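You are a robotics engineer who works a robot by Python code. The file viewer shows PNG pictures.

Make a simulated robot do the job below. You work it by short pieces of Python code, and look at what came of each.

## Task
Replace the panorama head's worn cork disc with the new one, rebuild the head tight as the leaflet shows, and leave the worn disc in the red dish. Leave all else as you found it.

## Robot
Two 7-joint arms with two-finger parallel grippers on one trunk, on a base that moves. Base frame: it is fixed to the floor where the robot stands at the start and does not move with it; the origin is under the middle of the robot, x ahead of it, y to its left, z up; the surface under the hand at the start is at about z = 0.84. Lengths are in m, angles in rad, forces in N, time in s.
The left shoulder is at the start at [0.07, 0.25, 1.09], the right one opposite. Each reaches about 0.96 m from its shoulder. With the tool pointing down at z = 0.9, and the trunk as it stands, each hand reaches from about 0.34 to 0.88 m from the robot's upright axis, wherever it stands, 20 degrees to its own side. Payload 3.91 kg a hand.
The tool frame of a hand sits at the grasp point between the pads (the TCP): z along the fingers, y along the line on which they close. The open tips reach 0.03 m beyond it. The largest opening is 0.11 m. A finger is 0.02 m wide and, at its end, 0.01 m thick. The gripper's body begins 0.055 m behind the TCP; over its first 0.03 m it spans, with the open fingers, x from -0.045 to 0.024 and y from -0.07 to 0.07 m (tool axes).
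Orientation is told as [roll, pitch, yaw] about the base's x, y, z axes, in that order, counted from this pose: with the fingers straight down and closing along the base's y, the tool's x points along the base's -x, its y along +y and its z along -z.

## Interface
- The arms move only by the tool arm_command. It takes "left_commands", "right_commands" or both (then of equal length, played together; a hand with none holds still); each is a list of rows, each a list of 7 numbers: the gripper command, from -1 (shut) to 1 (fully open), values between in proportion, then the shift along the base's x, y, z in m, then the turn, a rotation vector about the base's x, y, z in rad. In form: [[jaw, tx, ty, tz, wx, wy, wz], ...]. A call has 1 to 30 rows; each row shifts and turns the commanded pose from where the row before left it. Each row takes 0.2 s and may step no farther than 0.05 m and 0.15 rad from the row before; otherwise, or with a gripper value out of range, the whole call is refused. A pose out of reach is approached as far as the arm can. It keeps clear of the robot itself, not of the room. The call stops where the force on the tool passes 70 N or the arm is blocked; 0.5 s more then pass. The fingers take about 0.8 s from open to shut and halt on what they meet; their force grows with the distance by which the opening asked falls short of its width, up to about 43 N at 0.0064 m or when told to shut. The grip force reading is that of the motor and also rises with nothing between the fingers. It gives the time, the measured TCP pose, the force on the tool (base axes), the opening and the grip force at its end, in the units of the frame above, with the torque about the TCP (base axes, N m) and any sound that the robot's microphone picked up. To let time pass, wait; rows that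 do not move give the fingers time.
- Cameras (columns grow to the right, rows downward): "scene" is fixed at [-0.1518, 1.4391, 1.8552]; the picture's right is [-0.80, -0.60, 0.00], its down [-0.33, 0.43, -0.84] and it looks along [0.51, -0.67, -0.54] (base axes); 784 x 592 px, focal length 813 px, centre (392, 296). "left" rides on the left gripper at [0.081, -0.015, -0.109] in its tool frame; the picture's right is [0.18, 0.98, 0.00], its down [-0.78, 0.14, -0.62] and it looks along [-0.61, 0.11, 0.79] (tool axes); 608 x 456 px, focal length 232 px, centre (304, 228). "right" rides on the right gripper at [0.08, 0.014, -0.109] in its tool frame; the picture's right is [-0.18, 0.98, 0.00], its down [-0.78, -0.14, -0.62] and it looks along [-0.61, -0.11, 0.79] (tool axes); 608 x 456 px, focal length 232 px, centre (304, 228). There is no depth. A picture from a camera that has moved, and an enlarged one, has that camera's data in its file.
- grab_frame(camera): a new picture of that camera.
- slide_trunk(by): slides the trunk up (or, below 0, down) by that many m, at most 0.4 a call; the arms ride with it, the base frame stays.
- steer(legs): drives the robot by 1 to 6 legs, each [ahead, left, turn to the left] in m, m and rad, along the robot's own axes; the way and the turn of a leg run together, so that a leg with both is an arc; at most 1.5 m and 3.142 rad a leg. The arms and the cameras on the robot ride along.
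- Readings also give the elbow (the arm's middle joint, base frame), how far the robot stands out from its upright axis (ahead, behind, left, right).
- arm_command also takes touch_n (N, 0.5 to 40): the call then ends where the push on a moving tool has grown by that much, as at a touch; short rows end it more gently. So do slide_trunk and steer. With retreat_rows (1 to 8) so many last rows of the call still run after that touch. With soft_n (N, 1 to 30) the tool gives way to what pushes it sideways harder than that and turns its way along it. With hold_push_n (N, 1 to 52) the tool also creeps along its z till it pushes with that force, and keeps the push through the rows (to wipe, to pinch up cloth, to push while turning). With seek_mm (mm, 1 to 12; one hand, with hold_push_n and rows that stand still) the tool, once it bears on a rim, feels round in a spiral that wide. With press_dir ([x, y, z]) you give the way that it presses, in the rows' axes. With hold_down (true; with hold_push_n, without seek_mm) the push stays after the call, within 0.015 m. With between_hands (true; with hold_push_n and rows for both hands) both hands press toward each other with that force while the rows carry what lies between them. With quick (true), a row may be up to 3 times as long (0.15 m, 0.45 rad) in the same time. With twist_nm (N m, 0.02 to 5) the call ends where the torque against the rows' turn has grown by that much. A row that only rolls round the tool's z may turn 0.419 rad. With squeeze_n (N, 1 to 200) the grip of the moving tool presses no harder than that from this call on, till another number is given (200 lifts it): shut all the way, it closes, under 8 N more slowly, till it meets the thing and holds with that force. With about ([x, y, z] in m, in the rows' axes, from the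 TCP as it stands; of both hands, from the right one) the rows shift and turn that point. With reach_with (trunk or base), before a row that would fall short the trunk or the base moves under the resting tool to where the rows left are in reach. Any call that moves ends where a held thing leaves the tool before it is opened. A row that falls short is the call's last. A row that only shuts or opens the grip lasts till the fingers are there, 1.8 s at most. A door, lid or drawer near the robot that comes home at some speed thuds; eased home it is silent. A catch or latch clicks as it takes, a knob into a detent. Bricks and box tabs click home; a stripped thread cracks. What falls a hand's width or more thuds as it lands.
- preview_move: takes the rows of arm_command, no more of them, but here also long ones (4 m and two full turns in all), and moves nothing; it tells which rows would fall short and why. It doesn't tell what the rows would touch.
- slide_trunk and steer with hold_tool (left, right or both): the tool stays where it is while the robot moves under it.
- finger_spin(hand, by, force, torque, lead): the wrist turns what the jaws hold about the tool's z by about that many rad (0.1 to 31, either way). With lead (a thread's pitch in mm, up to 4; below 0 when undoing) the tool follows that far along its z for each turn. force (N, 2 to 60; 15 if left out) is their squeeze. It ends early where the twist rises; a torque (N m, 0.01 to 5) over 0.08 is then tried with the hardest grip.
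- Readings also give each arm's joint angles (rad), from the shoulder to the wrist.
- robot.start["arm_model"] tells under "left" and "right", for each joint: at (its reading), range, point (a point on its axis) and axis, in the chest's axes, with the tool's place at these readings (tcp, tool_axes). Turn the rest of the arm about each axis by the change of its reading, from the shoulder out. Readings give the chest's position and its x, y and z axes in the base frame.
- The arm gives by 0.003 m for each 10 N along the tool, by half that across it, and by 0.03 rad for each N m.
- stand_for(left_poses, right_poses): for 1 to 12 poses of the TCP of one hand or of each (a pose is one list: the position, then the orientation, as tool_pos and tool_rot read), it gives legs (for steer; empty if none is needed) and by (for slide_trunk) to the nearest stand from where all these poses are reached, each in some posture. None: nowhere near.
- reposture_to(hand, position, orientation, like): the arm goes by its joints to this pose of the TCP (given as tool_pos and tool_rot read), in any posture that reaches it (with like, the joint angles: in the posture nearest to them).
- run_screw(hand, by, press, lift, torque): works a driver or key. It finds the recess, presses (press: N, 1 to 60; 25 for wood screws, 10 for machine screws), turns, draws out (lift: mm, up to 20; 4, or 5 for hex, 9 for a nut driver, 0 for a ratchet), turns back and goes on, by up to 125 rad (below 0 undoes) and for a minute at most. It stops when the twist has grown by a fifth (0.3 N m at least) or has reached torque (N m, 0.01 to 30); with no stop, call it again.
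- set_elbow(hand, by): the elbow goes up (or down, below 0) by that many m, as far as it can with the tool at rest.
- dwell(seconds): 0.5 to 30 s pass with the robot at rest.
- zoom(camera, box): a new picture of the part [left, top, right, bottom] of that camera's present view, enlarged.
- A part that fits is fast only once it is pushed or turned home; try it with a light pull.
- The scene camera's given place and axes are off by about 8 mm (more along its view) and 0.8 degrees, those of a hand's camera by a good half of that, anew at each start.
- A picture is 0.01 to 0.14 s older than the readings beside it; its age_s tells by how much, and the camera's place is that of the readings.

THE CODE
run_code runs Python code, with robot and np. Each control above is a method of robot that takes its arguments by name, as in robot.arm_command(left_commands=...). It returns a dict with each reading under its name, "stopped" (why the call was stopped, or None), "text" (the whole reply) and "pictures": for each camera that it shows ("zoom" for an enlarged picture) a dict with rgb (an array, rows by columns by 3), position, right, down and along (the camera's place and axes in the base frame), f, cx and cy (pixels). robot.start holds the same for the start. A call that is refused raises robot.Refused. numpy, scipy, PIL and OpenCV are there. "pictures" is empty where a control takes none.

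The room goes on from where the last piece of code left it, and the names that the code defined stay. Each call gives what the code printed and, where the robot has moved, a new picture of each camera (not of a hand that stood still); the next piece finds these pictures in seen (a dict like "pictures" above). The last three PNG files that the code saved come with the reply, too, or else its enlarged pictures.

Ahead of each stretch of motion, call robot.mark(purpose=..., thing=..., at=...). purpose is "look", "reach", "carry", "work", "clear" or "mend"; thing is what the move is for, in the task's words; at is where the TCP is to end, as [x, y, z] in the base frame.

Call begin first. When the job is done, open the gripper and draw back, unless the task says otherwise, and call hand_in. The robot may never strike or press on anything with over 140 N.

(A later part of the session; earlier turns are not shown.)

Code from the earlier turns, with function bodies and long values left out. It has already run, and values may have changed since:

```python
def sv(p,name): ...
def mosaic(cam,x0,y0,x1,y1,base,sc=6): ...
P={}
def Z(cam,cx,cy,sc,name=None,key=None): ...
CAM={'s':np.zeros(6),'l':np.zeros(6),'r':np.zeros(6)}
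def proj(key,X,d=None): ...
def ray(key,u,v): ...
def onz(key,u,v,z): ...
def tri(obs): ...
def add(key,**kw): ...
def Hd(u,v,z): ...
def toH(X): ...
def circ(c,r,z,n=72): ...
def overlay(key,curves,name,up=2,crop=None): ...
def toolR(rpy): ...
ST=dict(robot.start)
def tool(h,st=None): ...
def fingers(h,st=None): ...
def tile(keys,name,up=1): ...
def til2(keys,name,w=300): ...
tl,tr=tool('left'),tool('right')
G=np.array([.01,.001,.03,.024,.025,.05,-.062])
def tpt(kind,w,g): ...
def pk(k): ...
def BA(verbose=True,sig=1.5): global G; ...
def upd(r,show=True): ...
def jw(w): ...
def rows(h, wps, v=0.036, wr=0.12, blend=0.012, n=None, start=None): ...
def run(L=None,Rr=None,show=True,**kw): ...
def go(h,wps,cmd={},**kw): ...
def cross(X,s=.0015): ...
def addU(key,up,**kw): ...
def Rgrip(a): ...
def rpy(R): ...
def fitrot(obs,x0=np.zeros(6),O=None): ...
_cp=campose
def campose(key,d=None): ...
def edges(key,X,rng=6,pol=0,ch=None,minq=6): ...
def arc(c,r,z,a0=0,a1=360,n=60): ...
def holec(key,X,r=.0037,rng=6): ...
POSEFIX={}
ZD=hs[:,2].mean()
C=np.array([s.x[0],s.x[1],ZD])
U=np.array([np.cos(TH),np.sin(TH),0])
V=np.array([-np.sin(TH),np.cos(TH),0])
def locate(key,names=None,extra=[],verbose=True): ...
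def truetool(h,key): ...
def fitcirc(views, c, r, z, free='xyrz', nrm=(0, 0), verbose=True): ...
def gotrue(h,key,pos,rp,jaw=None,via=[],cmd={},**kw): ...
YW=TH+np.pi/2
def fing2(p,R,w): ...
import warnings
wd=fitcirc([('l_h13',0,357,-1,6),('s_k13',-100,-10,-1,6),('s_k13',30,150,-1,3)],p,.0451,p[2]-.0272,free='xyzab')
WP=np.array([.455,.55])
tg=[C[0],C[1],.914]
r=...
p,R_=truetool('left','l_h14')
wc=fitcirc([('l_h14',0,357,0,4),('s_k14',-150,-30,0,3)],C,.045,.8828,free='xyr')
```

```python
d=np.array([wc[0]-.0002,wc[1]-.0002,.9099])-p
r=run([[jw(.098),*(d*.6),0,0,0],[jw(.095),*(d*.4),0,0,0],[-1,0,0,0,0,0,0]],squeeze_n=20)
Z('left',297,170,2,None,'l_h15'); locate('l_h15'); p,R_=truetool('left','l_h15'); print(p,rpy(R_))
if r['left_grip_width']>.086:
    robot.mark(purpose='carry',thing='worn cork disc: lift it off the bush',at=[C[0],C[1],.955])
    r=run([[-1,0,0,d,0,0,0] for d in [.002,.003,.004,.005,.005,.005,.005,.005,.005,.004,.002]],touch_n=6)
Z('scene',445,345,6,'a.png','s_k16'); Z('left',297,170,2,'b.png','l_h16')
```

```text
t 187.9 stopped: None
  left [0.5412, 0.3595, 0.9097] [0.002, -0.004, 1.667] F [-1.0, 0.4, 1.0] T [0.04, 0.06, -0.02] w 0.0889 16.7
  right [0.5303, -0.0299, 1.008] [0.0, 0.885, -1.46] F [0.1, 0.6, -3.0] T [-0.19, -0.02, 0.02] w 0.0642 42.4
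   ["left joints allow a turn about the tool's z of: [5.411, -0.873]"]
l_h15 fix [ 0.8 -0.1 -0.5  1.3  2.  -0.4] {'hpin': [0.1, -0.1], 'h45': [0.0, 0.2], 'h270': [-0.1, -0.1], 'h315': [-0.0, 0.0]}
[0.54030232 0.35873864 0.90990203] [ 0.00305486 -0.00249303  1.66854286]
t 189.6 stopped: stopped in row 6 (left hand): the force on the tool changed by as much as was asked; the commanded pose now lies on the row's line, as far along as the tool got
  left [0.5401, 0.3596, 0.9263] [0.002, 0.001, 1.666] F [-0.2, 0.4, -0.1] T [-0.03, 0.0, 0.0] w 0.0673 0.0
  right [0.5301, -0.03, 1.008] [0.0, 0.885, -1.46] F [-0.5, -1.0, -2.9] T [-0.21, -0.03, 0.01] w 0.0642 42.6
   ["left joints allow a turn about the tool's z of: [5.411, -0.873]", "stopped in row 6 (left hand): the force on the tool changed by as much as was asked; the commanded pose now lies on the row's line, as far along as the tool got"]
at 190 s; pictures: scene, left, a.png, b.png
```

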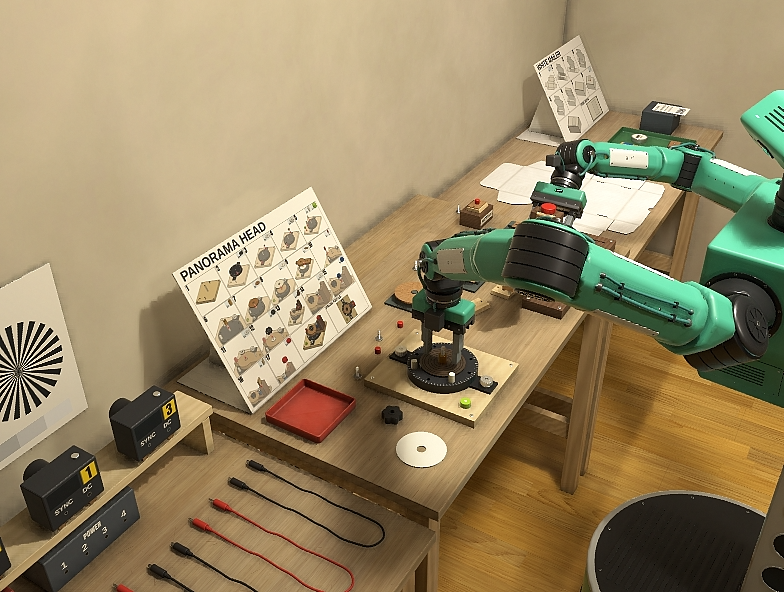

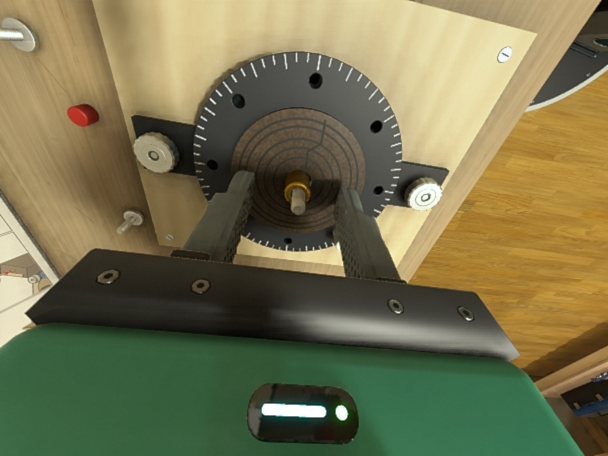

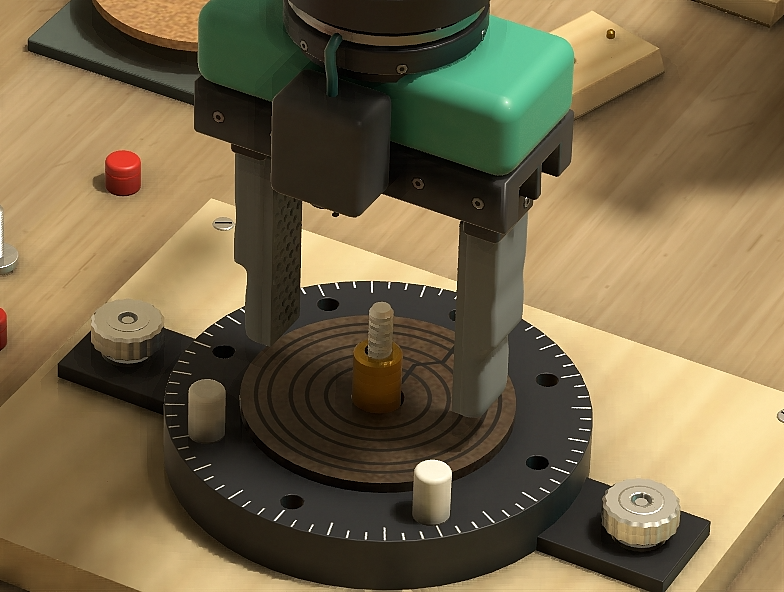

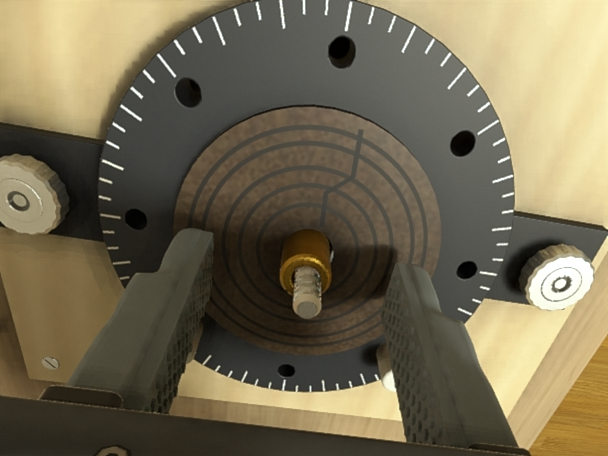

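```python
sv(P['l_h15'],'a.png')
wc0=fitcirc([('l_h15',0,357,0,4)],C,.045,.8828,free='xyz')
locate('l_h16'); p,R_=truetool('left','l_h16'); print(p,rpy(R_))
wc=fitcirc([('l_h16',-170,20,0,4),('l_h16',70,120,0,4),('s_k16',-120,-60,0,3),('s_k16',60,170,0,3)],C,.045,.8828,free='xyz')
Z('left',299,188,6,None,'l_b16')
bb=fitcirc([('l_b16',0,357,0,8)],C,.008,.900,free='xy')
overlay('l_b16',[circ(bb,.008,.9),circ(wc,.0086,.8828),circ(C,.004,.901),circ(C,.0028,.9185)],'b.png')
overlay('s_k16',[circ(bb,.008,.9),circ(wc,.0086,.8828),circ(wc,.045,.8828),circ(wc,.045,ZD)],'c.png',up=4,crop=[220,280,560,520])
```

```text
circ [0.5407 0.3586 0.8828 0.045  0.     0.    ] uv mm [1.14 0.14] med 0.21 n 111
l_h16 fix [ 0.2 -0.1  0.8  2.3  1.   1.6] {'hfar': [0.1, 0.0], 'hpin': [0.1, -0.2], 'hnear': [-0.1, 0.1], 'h45': [0.1, 0.2], 'h270': [-0.1, -0.1], 'h315': [-0.1, -0.1]}
[0.53975456 0.35967371 0.92544353] [0.00332776 0.00362597 1.66532424]
circ [0.5395 0.3589 0.8828 0.045  0.     0.    ] uv mm [0.02 0.6 ] med 0.21 n 119
circ [0.5407 0.3591 0.9    0.008  0.     0.    ] uv mm [1.2  0.67] med 0.51 n 101
at 192 s; pictures: a.png, b.png, c.png
```

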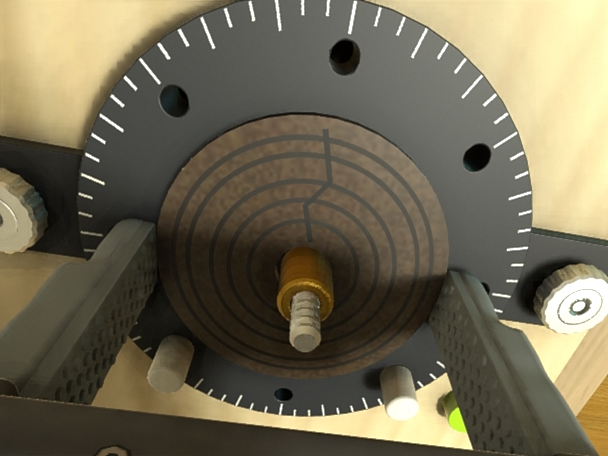

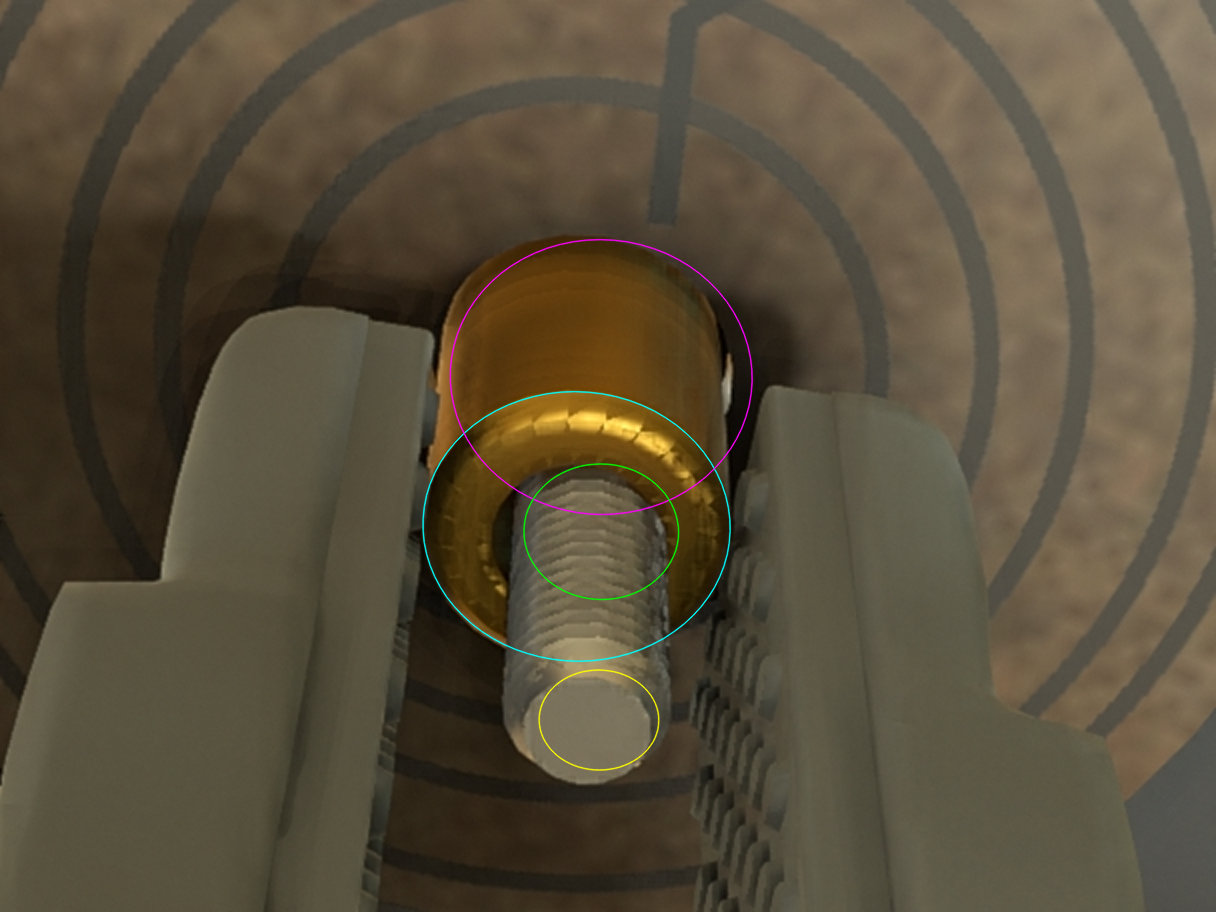

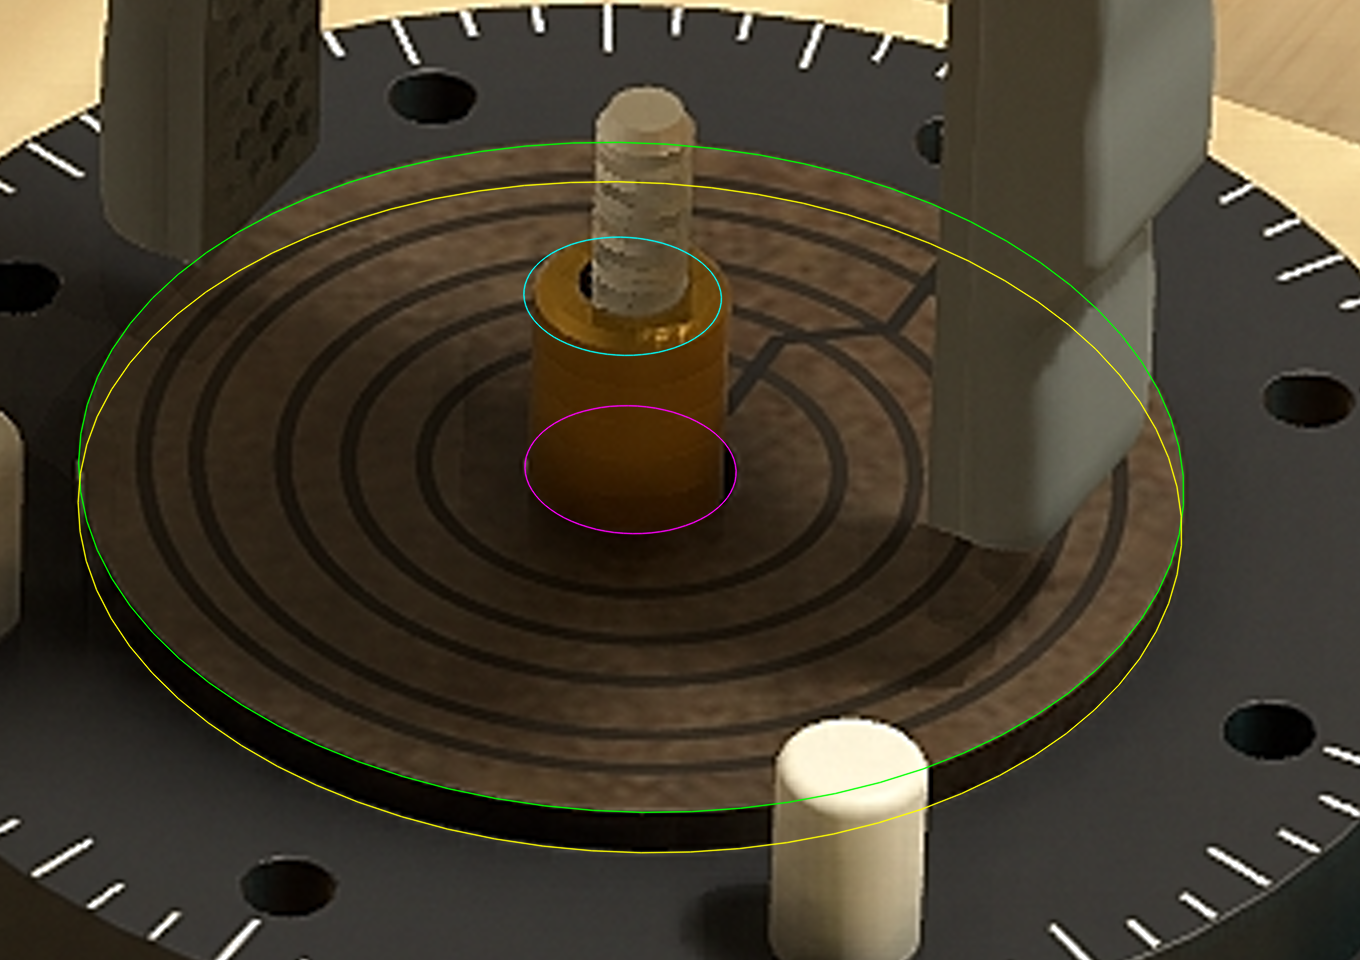

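```python
robot.mark(purpose='mend',thing='worn cork disc: grip it again after the slip',at=[C[0],C[1],.9093])
r=run([[jw(.099),0,0,0,0,0,0]],squeeze_n=200)
Z('left',297,170,2,None,'l_h17'); locate('l_h17'); p,R_=truetool('left','l_h17'); print(p,rpy(R_))
if r['left_grip_width']>.095:
    r=gotrue('left','l_h17',[C[0],C[1],.9098],[0,0,YW],jw(.096),v=.005)
    Z('left',297,170,2,'a.png','l_h18'); locate('l_h18'); p,R_=truetool('left','l_h18'); print(p,rpy(R_),toH(p+R_[:,2]*.028).round(4))
    wc=fitcirc([('l_h18',0,357,0,4)],C,.045,.8828,free='xy')
    Z('scene',445,345,6,None,'s_k18')
    overlay('s_k18',fing2(p,R_,ST['left_grip_width'])+[circ(wc,.045,wc[2]),circ(wc,.045,ZD)],'b.png',up=4,crop=[190,270,580,520])
```

```text
t 192.4 stopped: None
  left [0.541, 0.3591, 0.9253] [0.002, -0.004, 1.673] F [-0.2, 0.3, -0.7] T [-0.04, 0.0, 0.0] w 0.0994 0.1
  right [0.5303, -0.0299, 1.0079] [0.0, 0.885, -1.46] F [0.7, -0.1, -4.3] T [-0.23, -0.04, -0.03] w 0.0642 42.8
   ["left joints allow a turn about the tool's z of: [5.411, -0.873]"]
l_h17 fix [ 0.8 -0.1 -1.3  1.3  1.   0.4] {'hfar': [0.0, -0.1], 'hpin': [0.1, 0.0], 'hnear': [-0.1, -0.1], 'h45': [0.2, 0.2], 'h270': [-0.1, -0.1], 'h315': [-0.1, 0.1]}
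[0.54040602 0.35791149 0.92614864] [ 0.0028005  -0.00256107  1.67333837]
t 193.7 stopped: None
  left [0.5404, 0.3603, 0.908] [0.0, 0.003, 1.663] F [0.0, 0.5, 0.0] T [0.05, -0.01, 0.03] w 0.0962 0.1
  right [0.5303, -0.0299, 1.0079] [0.0, 0.885, -1.46] F [0.0, -0.5, -3.4] T [-0.19, -0.02, -0.05] w 0.0642 42.7
   ["left joints allow a turn about the tool's z of: [5.411, -0.873]"]
l_h18 fix [ 0.9 -1.   0.3  2.4 -1.3 -1.4] {'hpin': [0.2, 0.1], 'hnear': [-2.5, -4.4], 'h45': [0.5, 0.6], 'h270': [-0.0, -0.1], 'h315': [-0.1, 0.0]}
[0.53992725 0.3592914  0.90698033] [-0.00229999  0.00505017  1.66327027] [5.00e-04 8.00e-04 8.79e-01]
circ [0.5404 0.3586 0.8828 0.045  0.     0.    ] uv mm [0.91 0.24] med 0.26 n 110
at 194 s; pictures: scene, left, a.png, b.png
```

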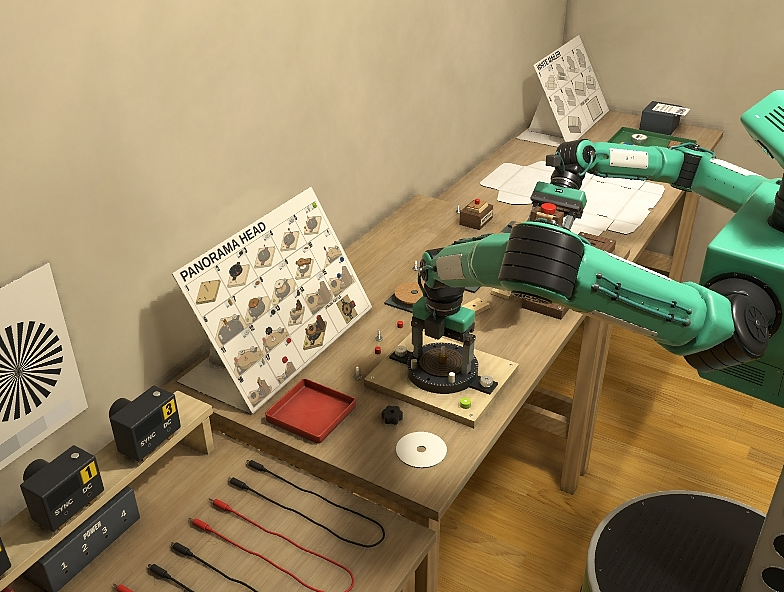

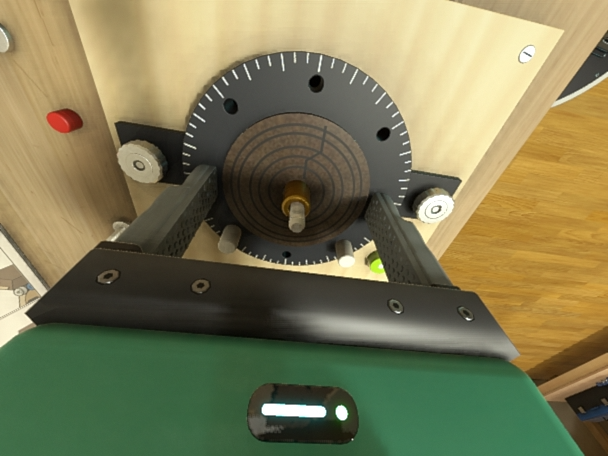

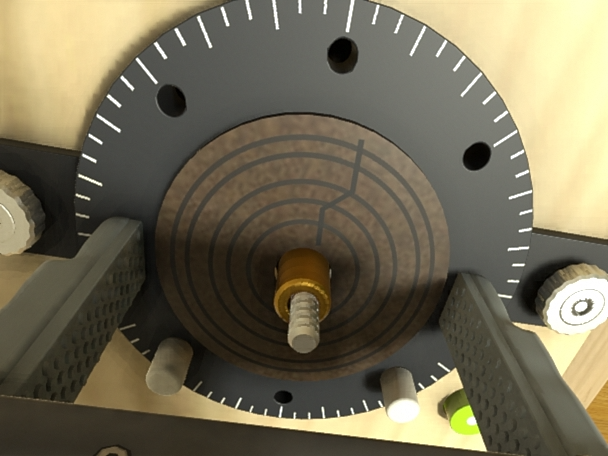

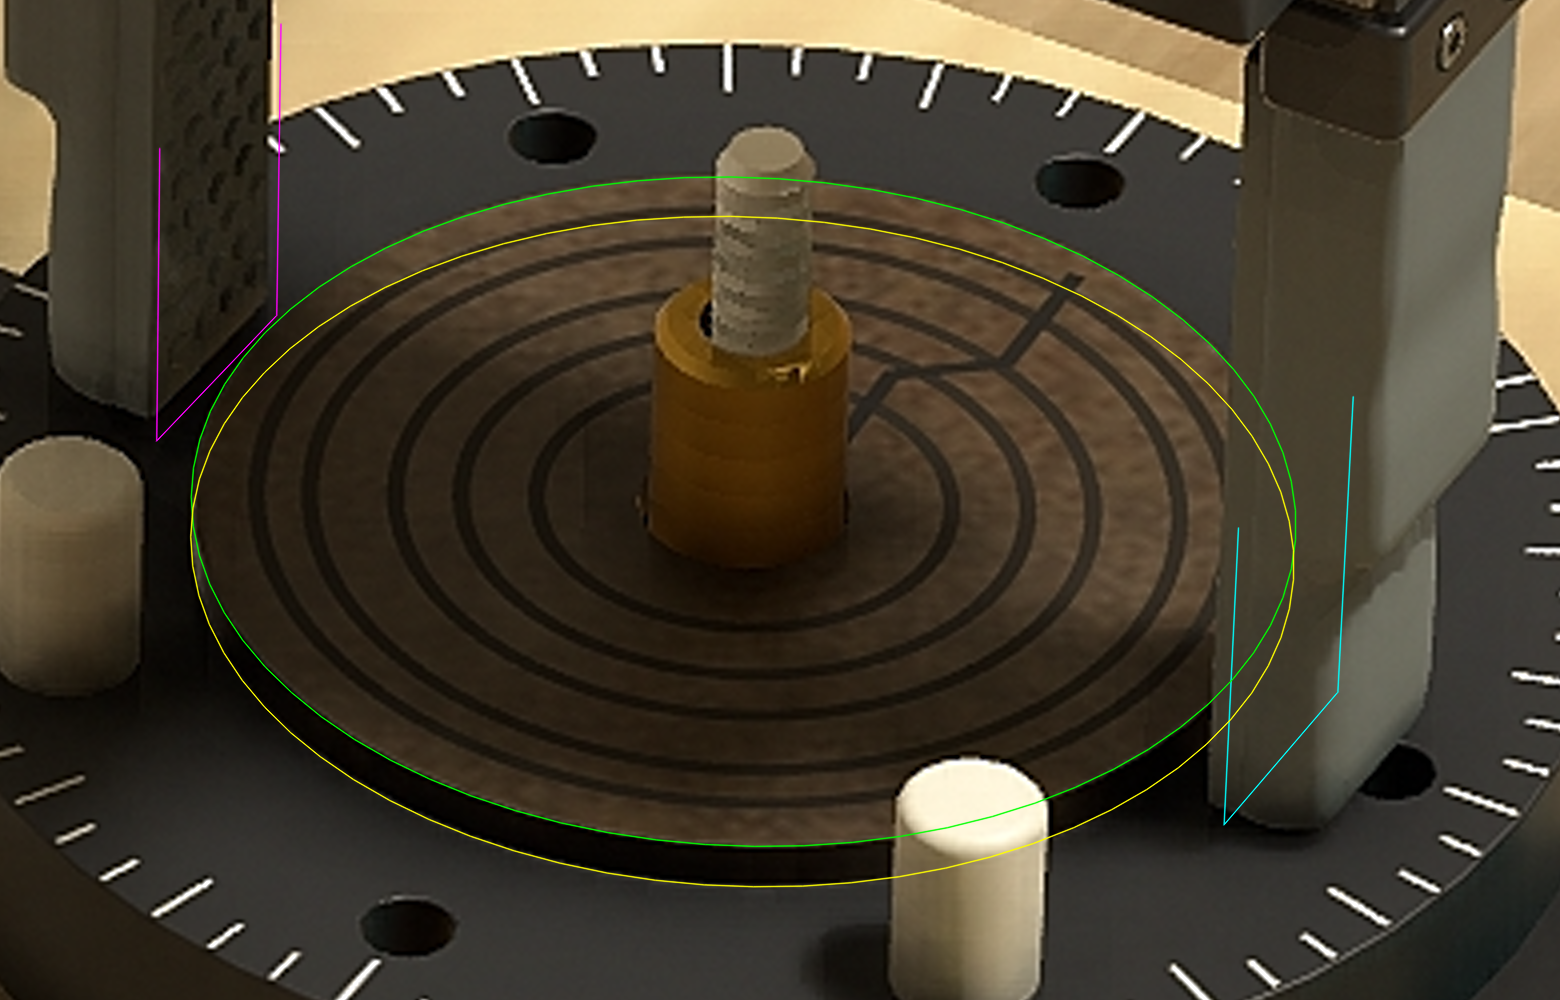

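```python
H4=['hpin','h45','h270','h315']
locate('l_h18',H4); p,R_=truetool('left','l_h18'); print(p,rpy(R_),toH(p+R_[:,2]*.028).round(4))
wc=fitcirc([('l_h18',0,357,0,4)],C,.045,.8828,free='xy')
wc=fitcirc([('s_k18',-100,-20,0,3),('s_k18',40,170,0,3)],C,.045,.8828,free='xy')
print('stud',toH(onz('l_h18',303.5,344,.9185)).round(4),toH(tri([('l_h18',303.5,344),('s_k18',382,307.3)])).round(4))
for k in ['l_h11','l_h12','l_h14','l_h15']: print(k,(POSEFIX[pk(k)]*1000).round(1))
```

```text
l_h18 fix [ 0.4 -0.9  0.1  2.6  1.7  0.7] {'hpin': [0.1, -0.1], 'h45': [0.1, 0.3], 'h270': [-0.1, -0.1], 'h315': [-0.0, -0.0]}
[0.54001236 0.35930091 0.90716478] [1.25823615e-03 5.84351195e-03 1.66352303e+00] [5.000e-04 8.000e-04 8.792e-01]
circ [0.5404 0.3587 0.8828 0.045  0.     0.    ] uv mm [0.87 0.26] med 0.2 n 112
circ [0.5403 0.3585 0.8828 0.045  0.     0.    ] uv mm [0.78 0.14] med 0.26 n 65
stud [1.000e-04 5.000e-04 9.185e-01] [-2.000e-04  1.000e-04  9.188e-01]
l_h11 [ 0.4  0.6 -0.6  2.4  0.8  1. ]
l_h12 [ 0.1 -0.5 -0.4  3.1  0.6  1.9]
l_h14 [ 0.3  0.1 -0.3  2.2  1.6  0.8]
l_h15 [ 0.8 -0.1 -0.5  1.3  2.  -0.4]
at 194 s; pictures: none, as the robot has not moved
```

```python
print(P['l_h18']['position'],P['l_h18']['age_s'])
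g=robot.grab_frame(camera='left'); print(g['text']); print({k:v for k,v in g['pictures']['left'].items() if k!='rgb'})
Z('left',297,170,2,'a.png','l_h19'); print(P['l_h19']['position'])
c_old=campose('l_h18')[0]
locate('l_h19',H4); print(campose('l_h19')[0],c_old)
print(np.abs(P['l_h19']['rgb'].astype(float)-P['l_h18']['rgb']).mean())
```

```text
[0.5613 0.2831 1.0187] 0.043
taken
{'position': array([0.5613, 0.2831, 1.0187]), 'right': array([-9.638e-01, -2.669e-01,  3.000e-04]), 'down': array([-0.211 ,  0.7621,  0.6121]), 'along': array([-0.1636,  0.5899, -0.7907]), 'f': 232.2, 'cx': 304.0, 'cy': 228.0, 'age_s': 0.043}
[0.5613 0.2831 1.0187]
l_h19 fix [ 0.4 -0.9  0.1  2.3  1.7  0.6] {'hpin': [0.1, -0.1], 'h45': [0.0, 0.3], 'h270': [-0.1, -0.1], 'h315': [-0.0, -0.0]}
[0.5557145  0.28964332 1.01047033] [0.55570489 0.28967266 1.01048453]
5.632475857956294
at 194 s; pictures: a.png
```

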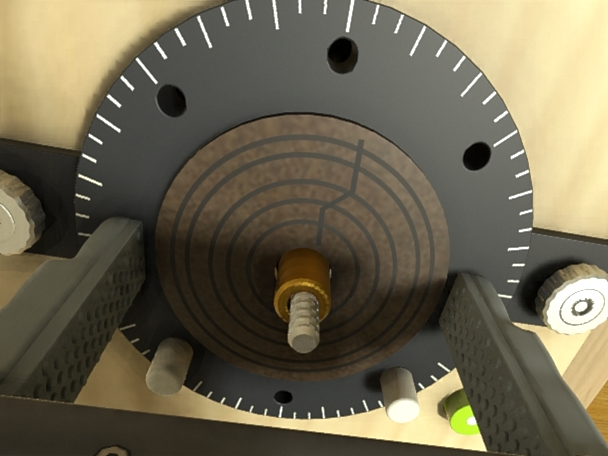

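```python
TC={}
for h,t in (('left',tl),('right',tr)):
    c,Rc=_cp(h[0]+'_0',CAM[h[0]]); TC[h]=(Rc.T@(t[0]-c),Rc.T@t[1])
def truetool(h,key):
    c,Rc=campose(key); return c+Rc@TC[h][0],Rc@TC[h][1]
for k in ['l_h10','l_h11','l_h12','l_h13','l_h14','l_h15','l_h16','l_h17','l_h19']:
    p,R_=truetool('left',k); print(k,p.round(4),rpy(R_).round(4),(toH(p+R_[:,2]*.03)*1000).round(1))
```

```text
l_h10 [0.541  0.3582 0.9563] [ 3.0000e-03 -6.0000e-04  1.6671e+00] [ 1.300e+00 -2.000e-01  9.263e+02]
l_h11 [0.5394 0.3597 0.913 ] [ 0.0026 -0.0041  1.6672] [ -0.    1.5 883. ]
l_h12 [0.5399 0.3609 0.9136] [-5.3000e-03 -2.0000e-04  1.6671e+00] [8.000e-01 2.500e+00 8.836e+02]
l_h13 [0.5394 0.3608 0.9541] [-0.002  -0.0035  1.6665] [1.000e-01 2.600e+00 9.241e+02]
l_h14 [0.5387 0.3603 0.9135] [2.9000e-03 1.0000e-04 1.6658e+00] [-8.000e-01  2.000e+00  8.835e+02]
l_h15 [0.5404 0.3614 0.9103] [ 0.0045 -0.0018  1.6658] [  1.1   3.1 880.3]
l_h16 [0.5409 0.3612 0.9257] [0.0051 0.0046 1.6623] [  1.5   2.6 895.7]
l_h17 [0.5412 0.3607 0.9255] [ 2.1000e-03 -1.6000e-03  1.6694e+00] [  1.8   2.3 895.5]
l_h19 [0.54   0.3619 0.909 ] [0.0017 0.0064 1.6603] [8.00e-01 3.40e+00 8.79e+02]
at 194 s; pictures: none, as the robot has not moved
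```

```python
def gmodel(p,R,w):
    out=fing2(p,R,w)
    for i in range(4): out+=cross(p+R@(tpt(('sc',i),0,G)*[-1,1,1]),.002)
    return out
p,R_=truetool('left','l_h19')
overlay('s_k18',gmodel(p,R_,.0962),'a.png',up=3,crop=[170,120,600,520])
p,R_=truetool('left','l_h11')
overlay('s_k11',gmodel(p,R_,.0979),'b.png',up=3,crop=[170,120,600,520])
overlay('l_h19',fing2(*truetool('left','l_h19'),.0962),'c.png')
```

```text
at 194 s; pictures: a.png, b.png, c.png
```

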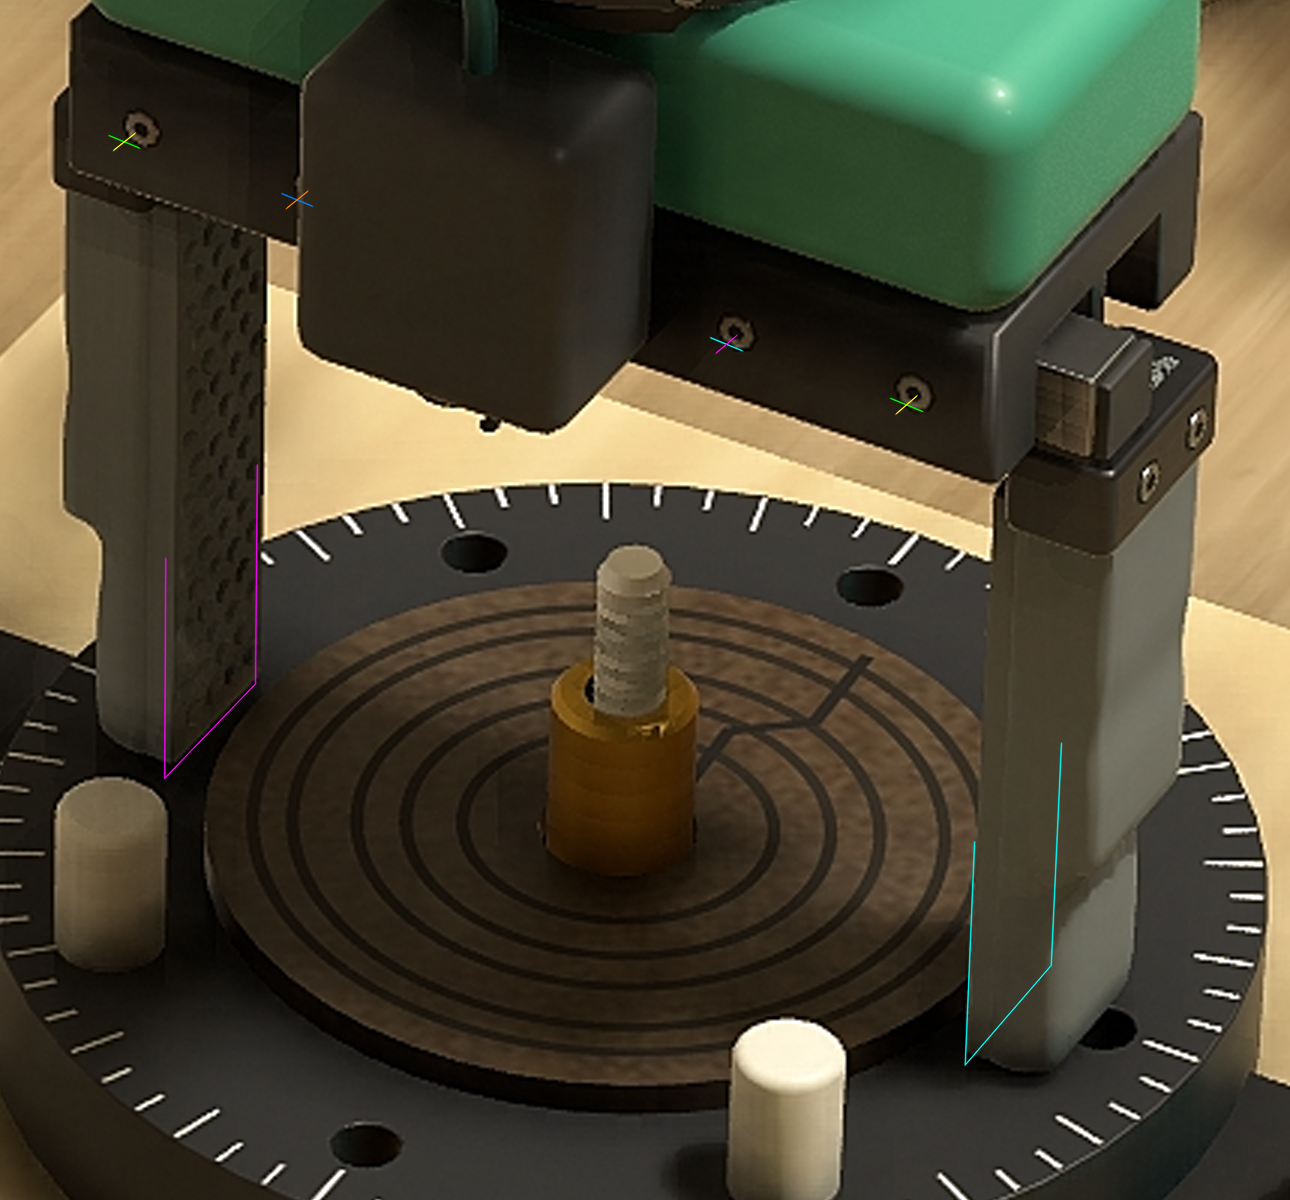

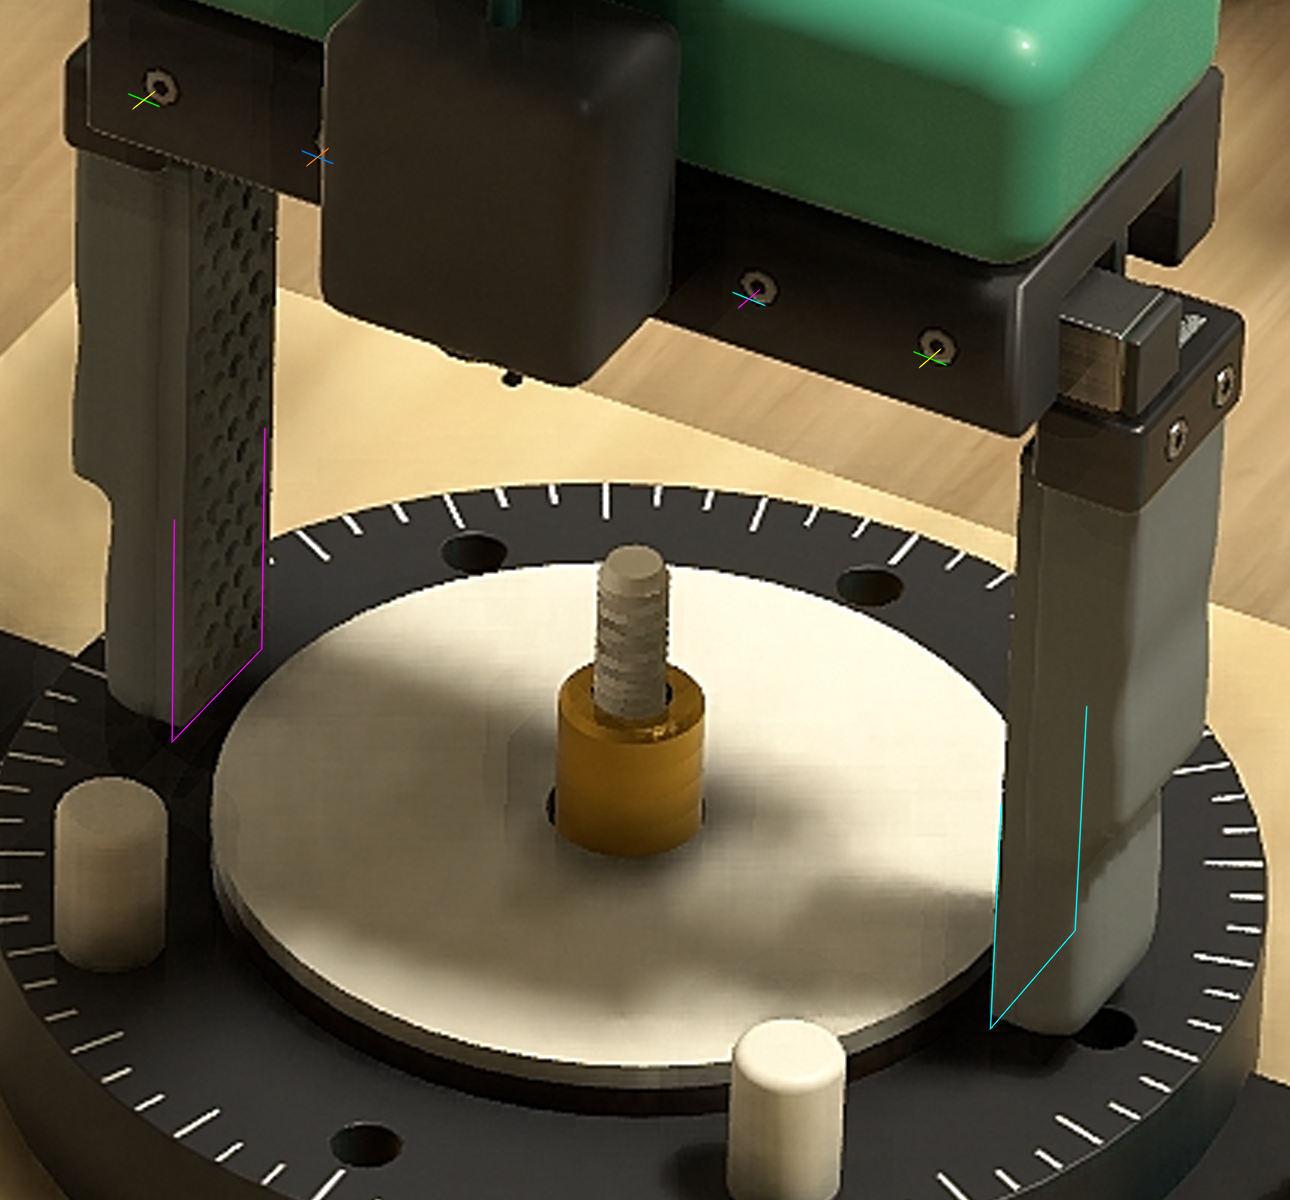

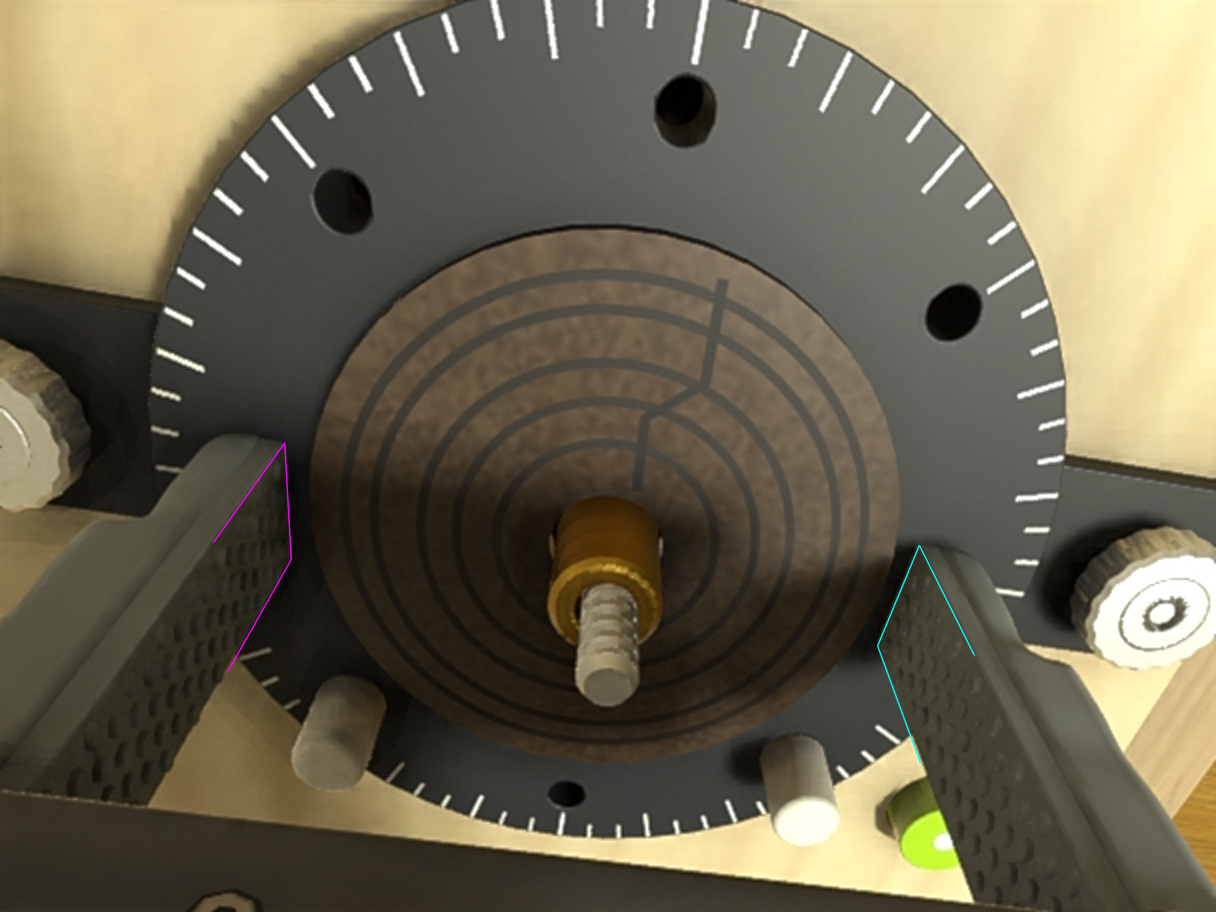

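```python
d=-U*.0008-V*.0015
r=run([[jw(.096),d[0],d[1],0,0,-.005,0]]+[[jw(.096),0,0,-.0006,0,0,0]]*6,touch_n=2)
def look(key,names=None,h='left',sc=2,cy=170,name=None,extra=[]):
    Z(h,297,cy,sc,name,key); locate(key,names,extra); p,R_=truetool(h,key)
    print(key,'TCP',p.round(4),rpy(R_).round(4),'tip uvz',(toH(p+R_[:,2]*.03)*1000).round(1)); return p,R_
p,R_=look('l_h20',H4,name='a.png')
Z('scene',445,345,6,None,'s_k20');overlay('s_k20',gmodel(p,R_,.0962),'b.png',up=3,crop=[170,120,600,520])
```

```text
t 194.7 stopped: stopped in row 3 (left hand): the force on the tool changed by as much as was asked; the commanded pose now lies on the row's line, as far along as the tool got
  left [0.5401, 0.3583, 0.9081] [-0.006, 0.001, 1.664] F [0.1, 0.4, 0.2] T [-0.03, -0.02, -0.02] w 0.0962 0.1
  right [0.5304, -0.03, 1.0079] [0.0, 0.885, -1.46] F [-0.5, -1.0, -3.0] T [-0.17, -0.04, 0.02] w 0.0642 42.8
   ["left joints allow a turn about the tool's z of: [5.411, -0.873]", "stopped in row 3 (left hand): the force on the tool changed by as much as was asked; the commanded pose now lies on the row's line, as far along as the tool got"]
l_h20 fix [1.6 0.7 0.3 2.2 0.8 2.1] {'hpin': [0.1, -0.1], 'h45': [0.0, 0.3], 'h270': [-0.0, -0.1], 'h315': [-0.0, 0.0]}
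l_h20 TCP [0.5396 0.36   0.9086] [-0.0054  0.0026  1.661 ] tip uvz [4.000e-01 1.600e+00 8.786e+02]
at 195 s; pictures: scene, a.png, b.png
```

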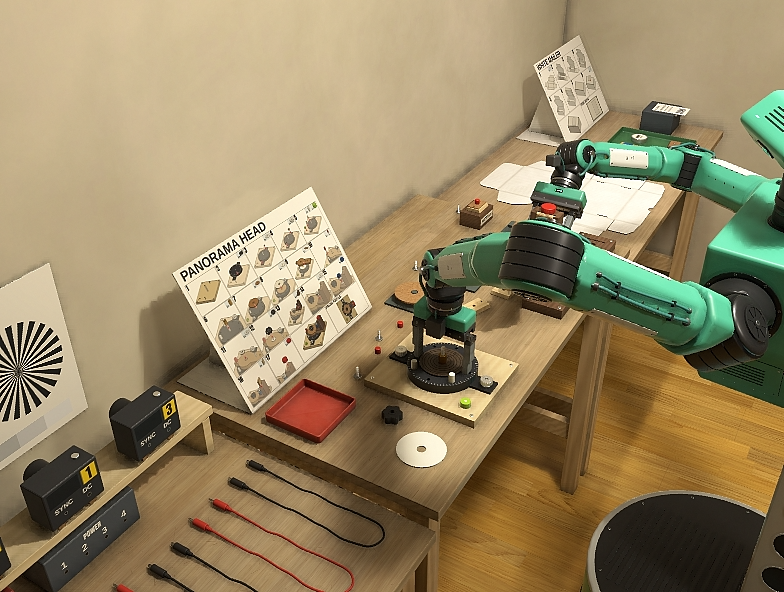

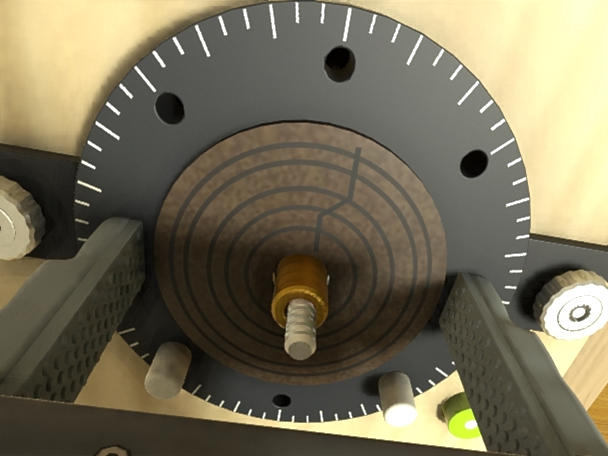

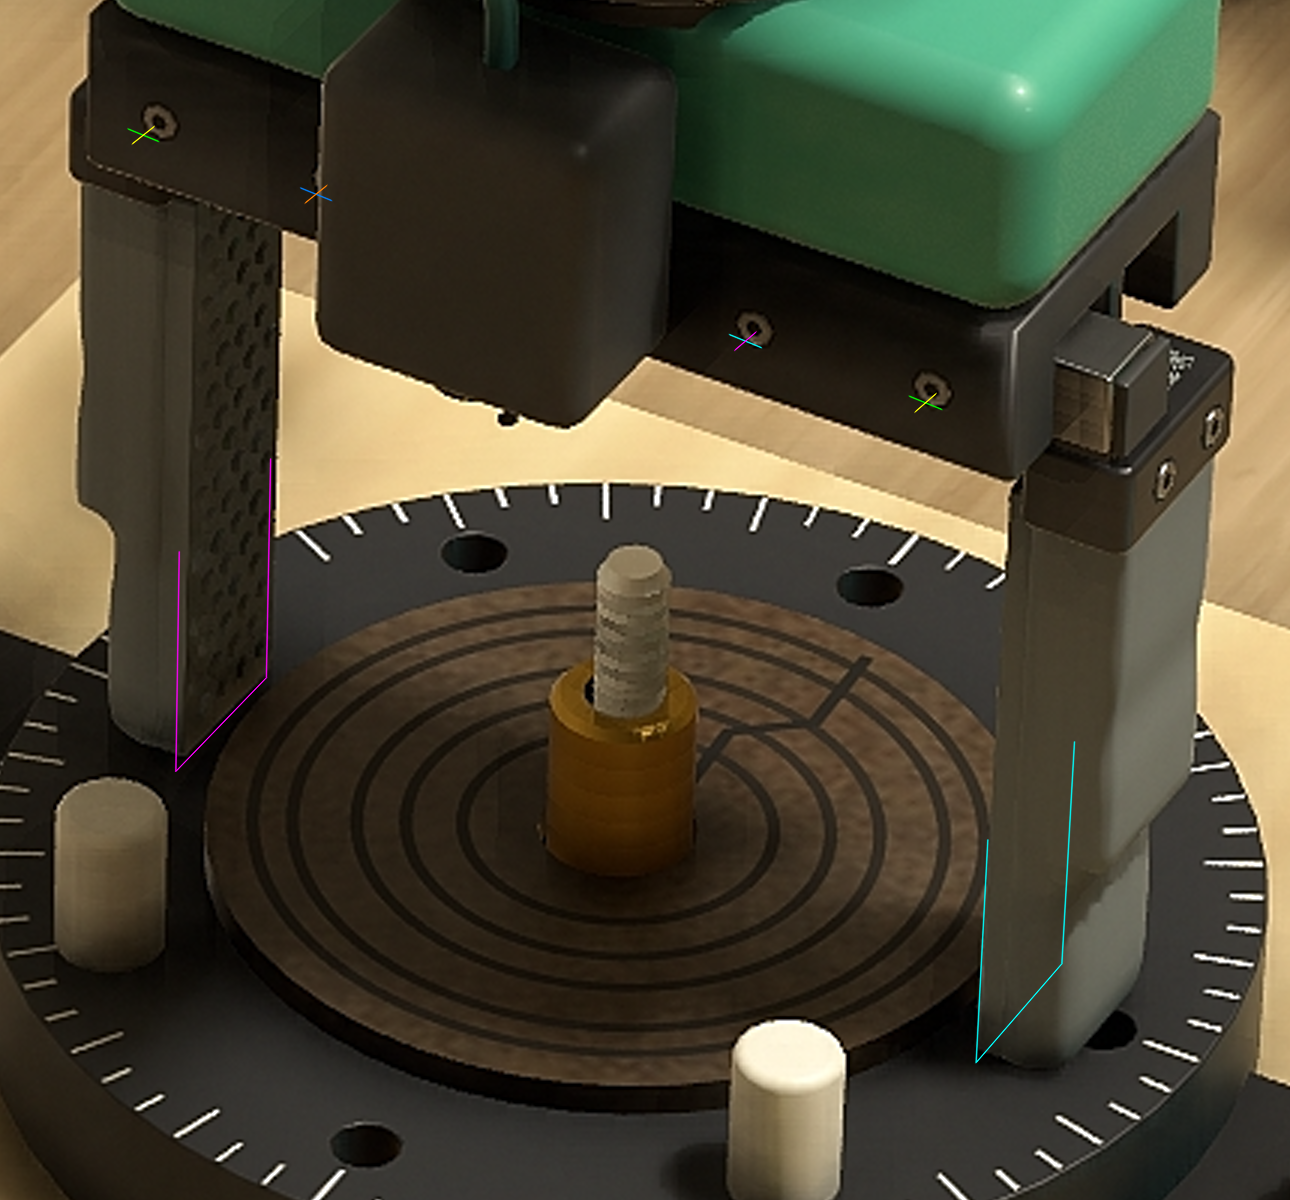

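```python
d=-U*.0004
r=run([[jw(.092),d[0],d[1],.0002,0,0,0],[-1,0,0,0,0,0,0],[-1,0,0,0,0,0,0]],squeeze_n=30)
p,R_=look('l_h21',H4,name='a.png')
wc=fitcirc([('l_h21',0,357,0,4)],C,.045,.8828,free='xyz')
Z('left',299,196,6,'b.png','l_b21')
```

```text
t 196.2 stopped: None
  left [0.5399, 0.3584, 0.9079] [-0.004, 0.002, 1.664] F [-0.8, 0.0, -0.1] T [0.02, 0.02, -0.04] w 0.0858 27.3
  right [0.5303, -0.03, 1.0079] [0.0, 0.885, -1.46] F [-1.0, 0.4, -3.5] T [-0.21, -0.02, 0.01] w 0.0642 42.2
   ["left joints allow a turn about the tool's z of: [5.411, -0.873]"]
l_h21 fix [0.5 0.7 0.9 2.4 1.4 1.1] {'hpin': [0.1, -0.1], 'h45': [0.1, 0.3], 'h270': [-0.1, -0.1], 'h315': [-0.0, -0.0]}
l_h21 TCP [0.5395 0.36   0.9083] [-1.300e-03  2.900e-03  1.661e+00] tip uvz [1.000e-01 1.600e+00 8.783e+02]
circ [0.5399 0.3583 0.8829 0.045  0.     0.    ] uv mm [ 0.32 -0.04] med 0.21 n 106
at 196 s; pictures: scene, left, a.png, b.png
```

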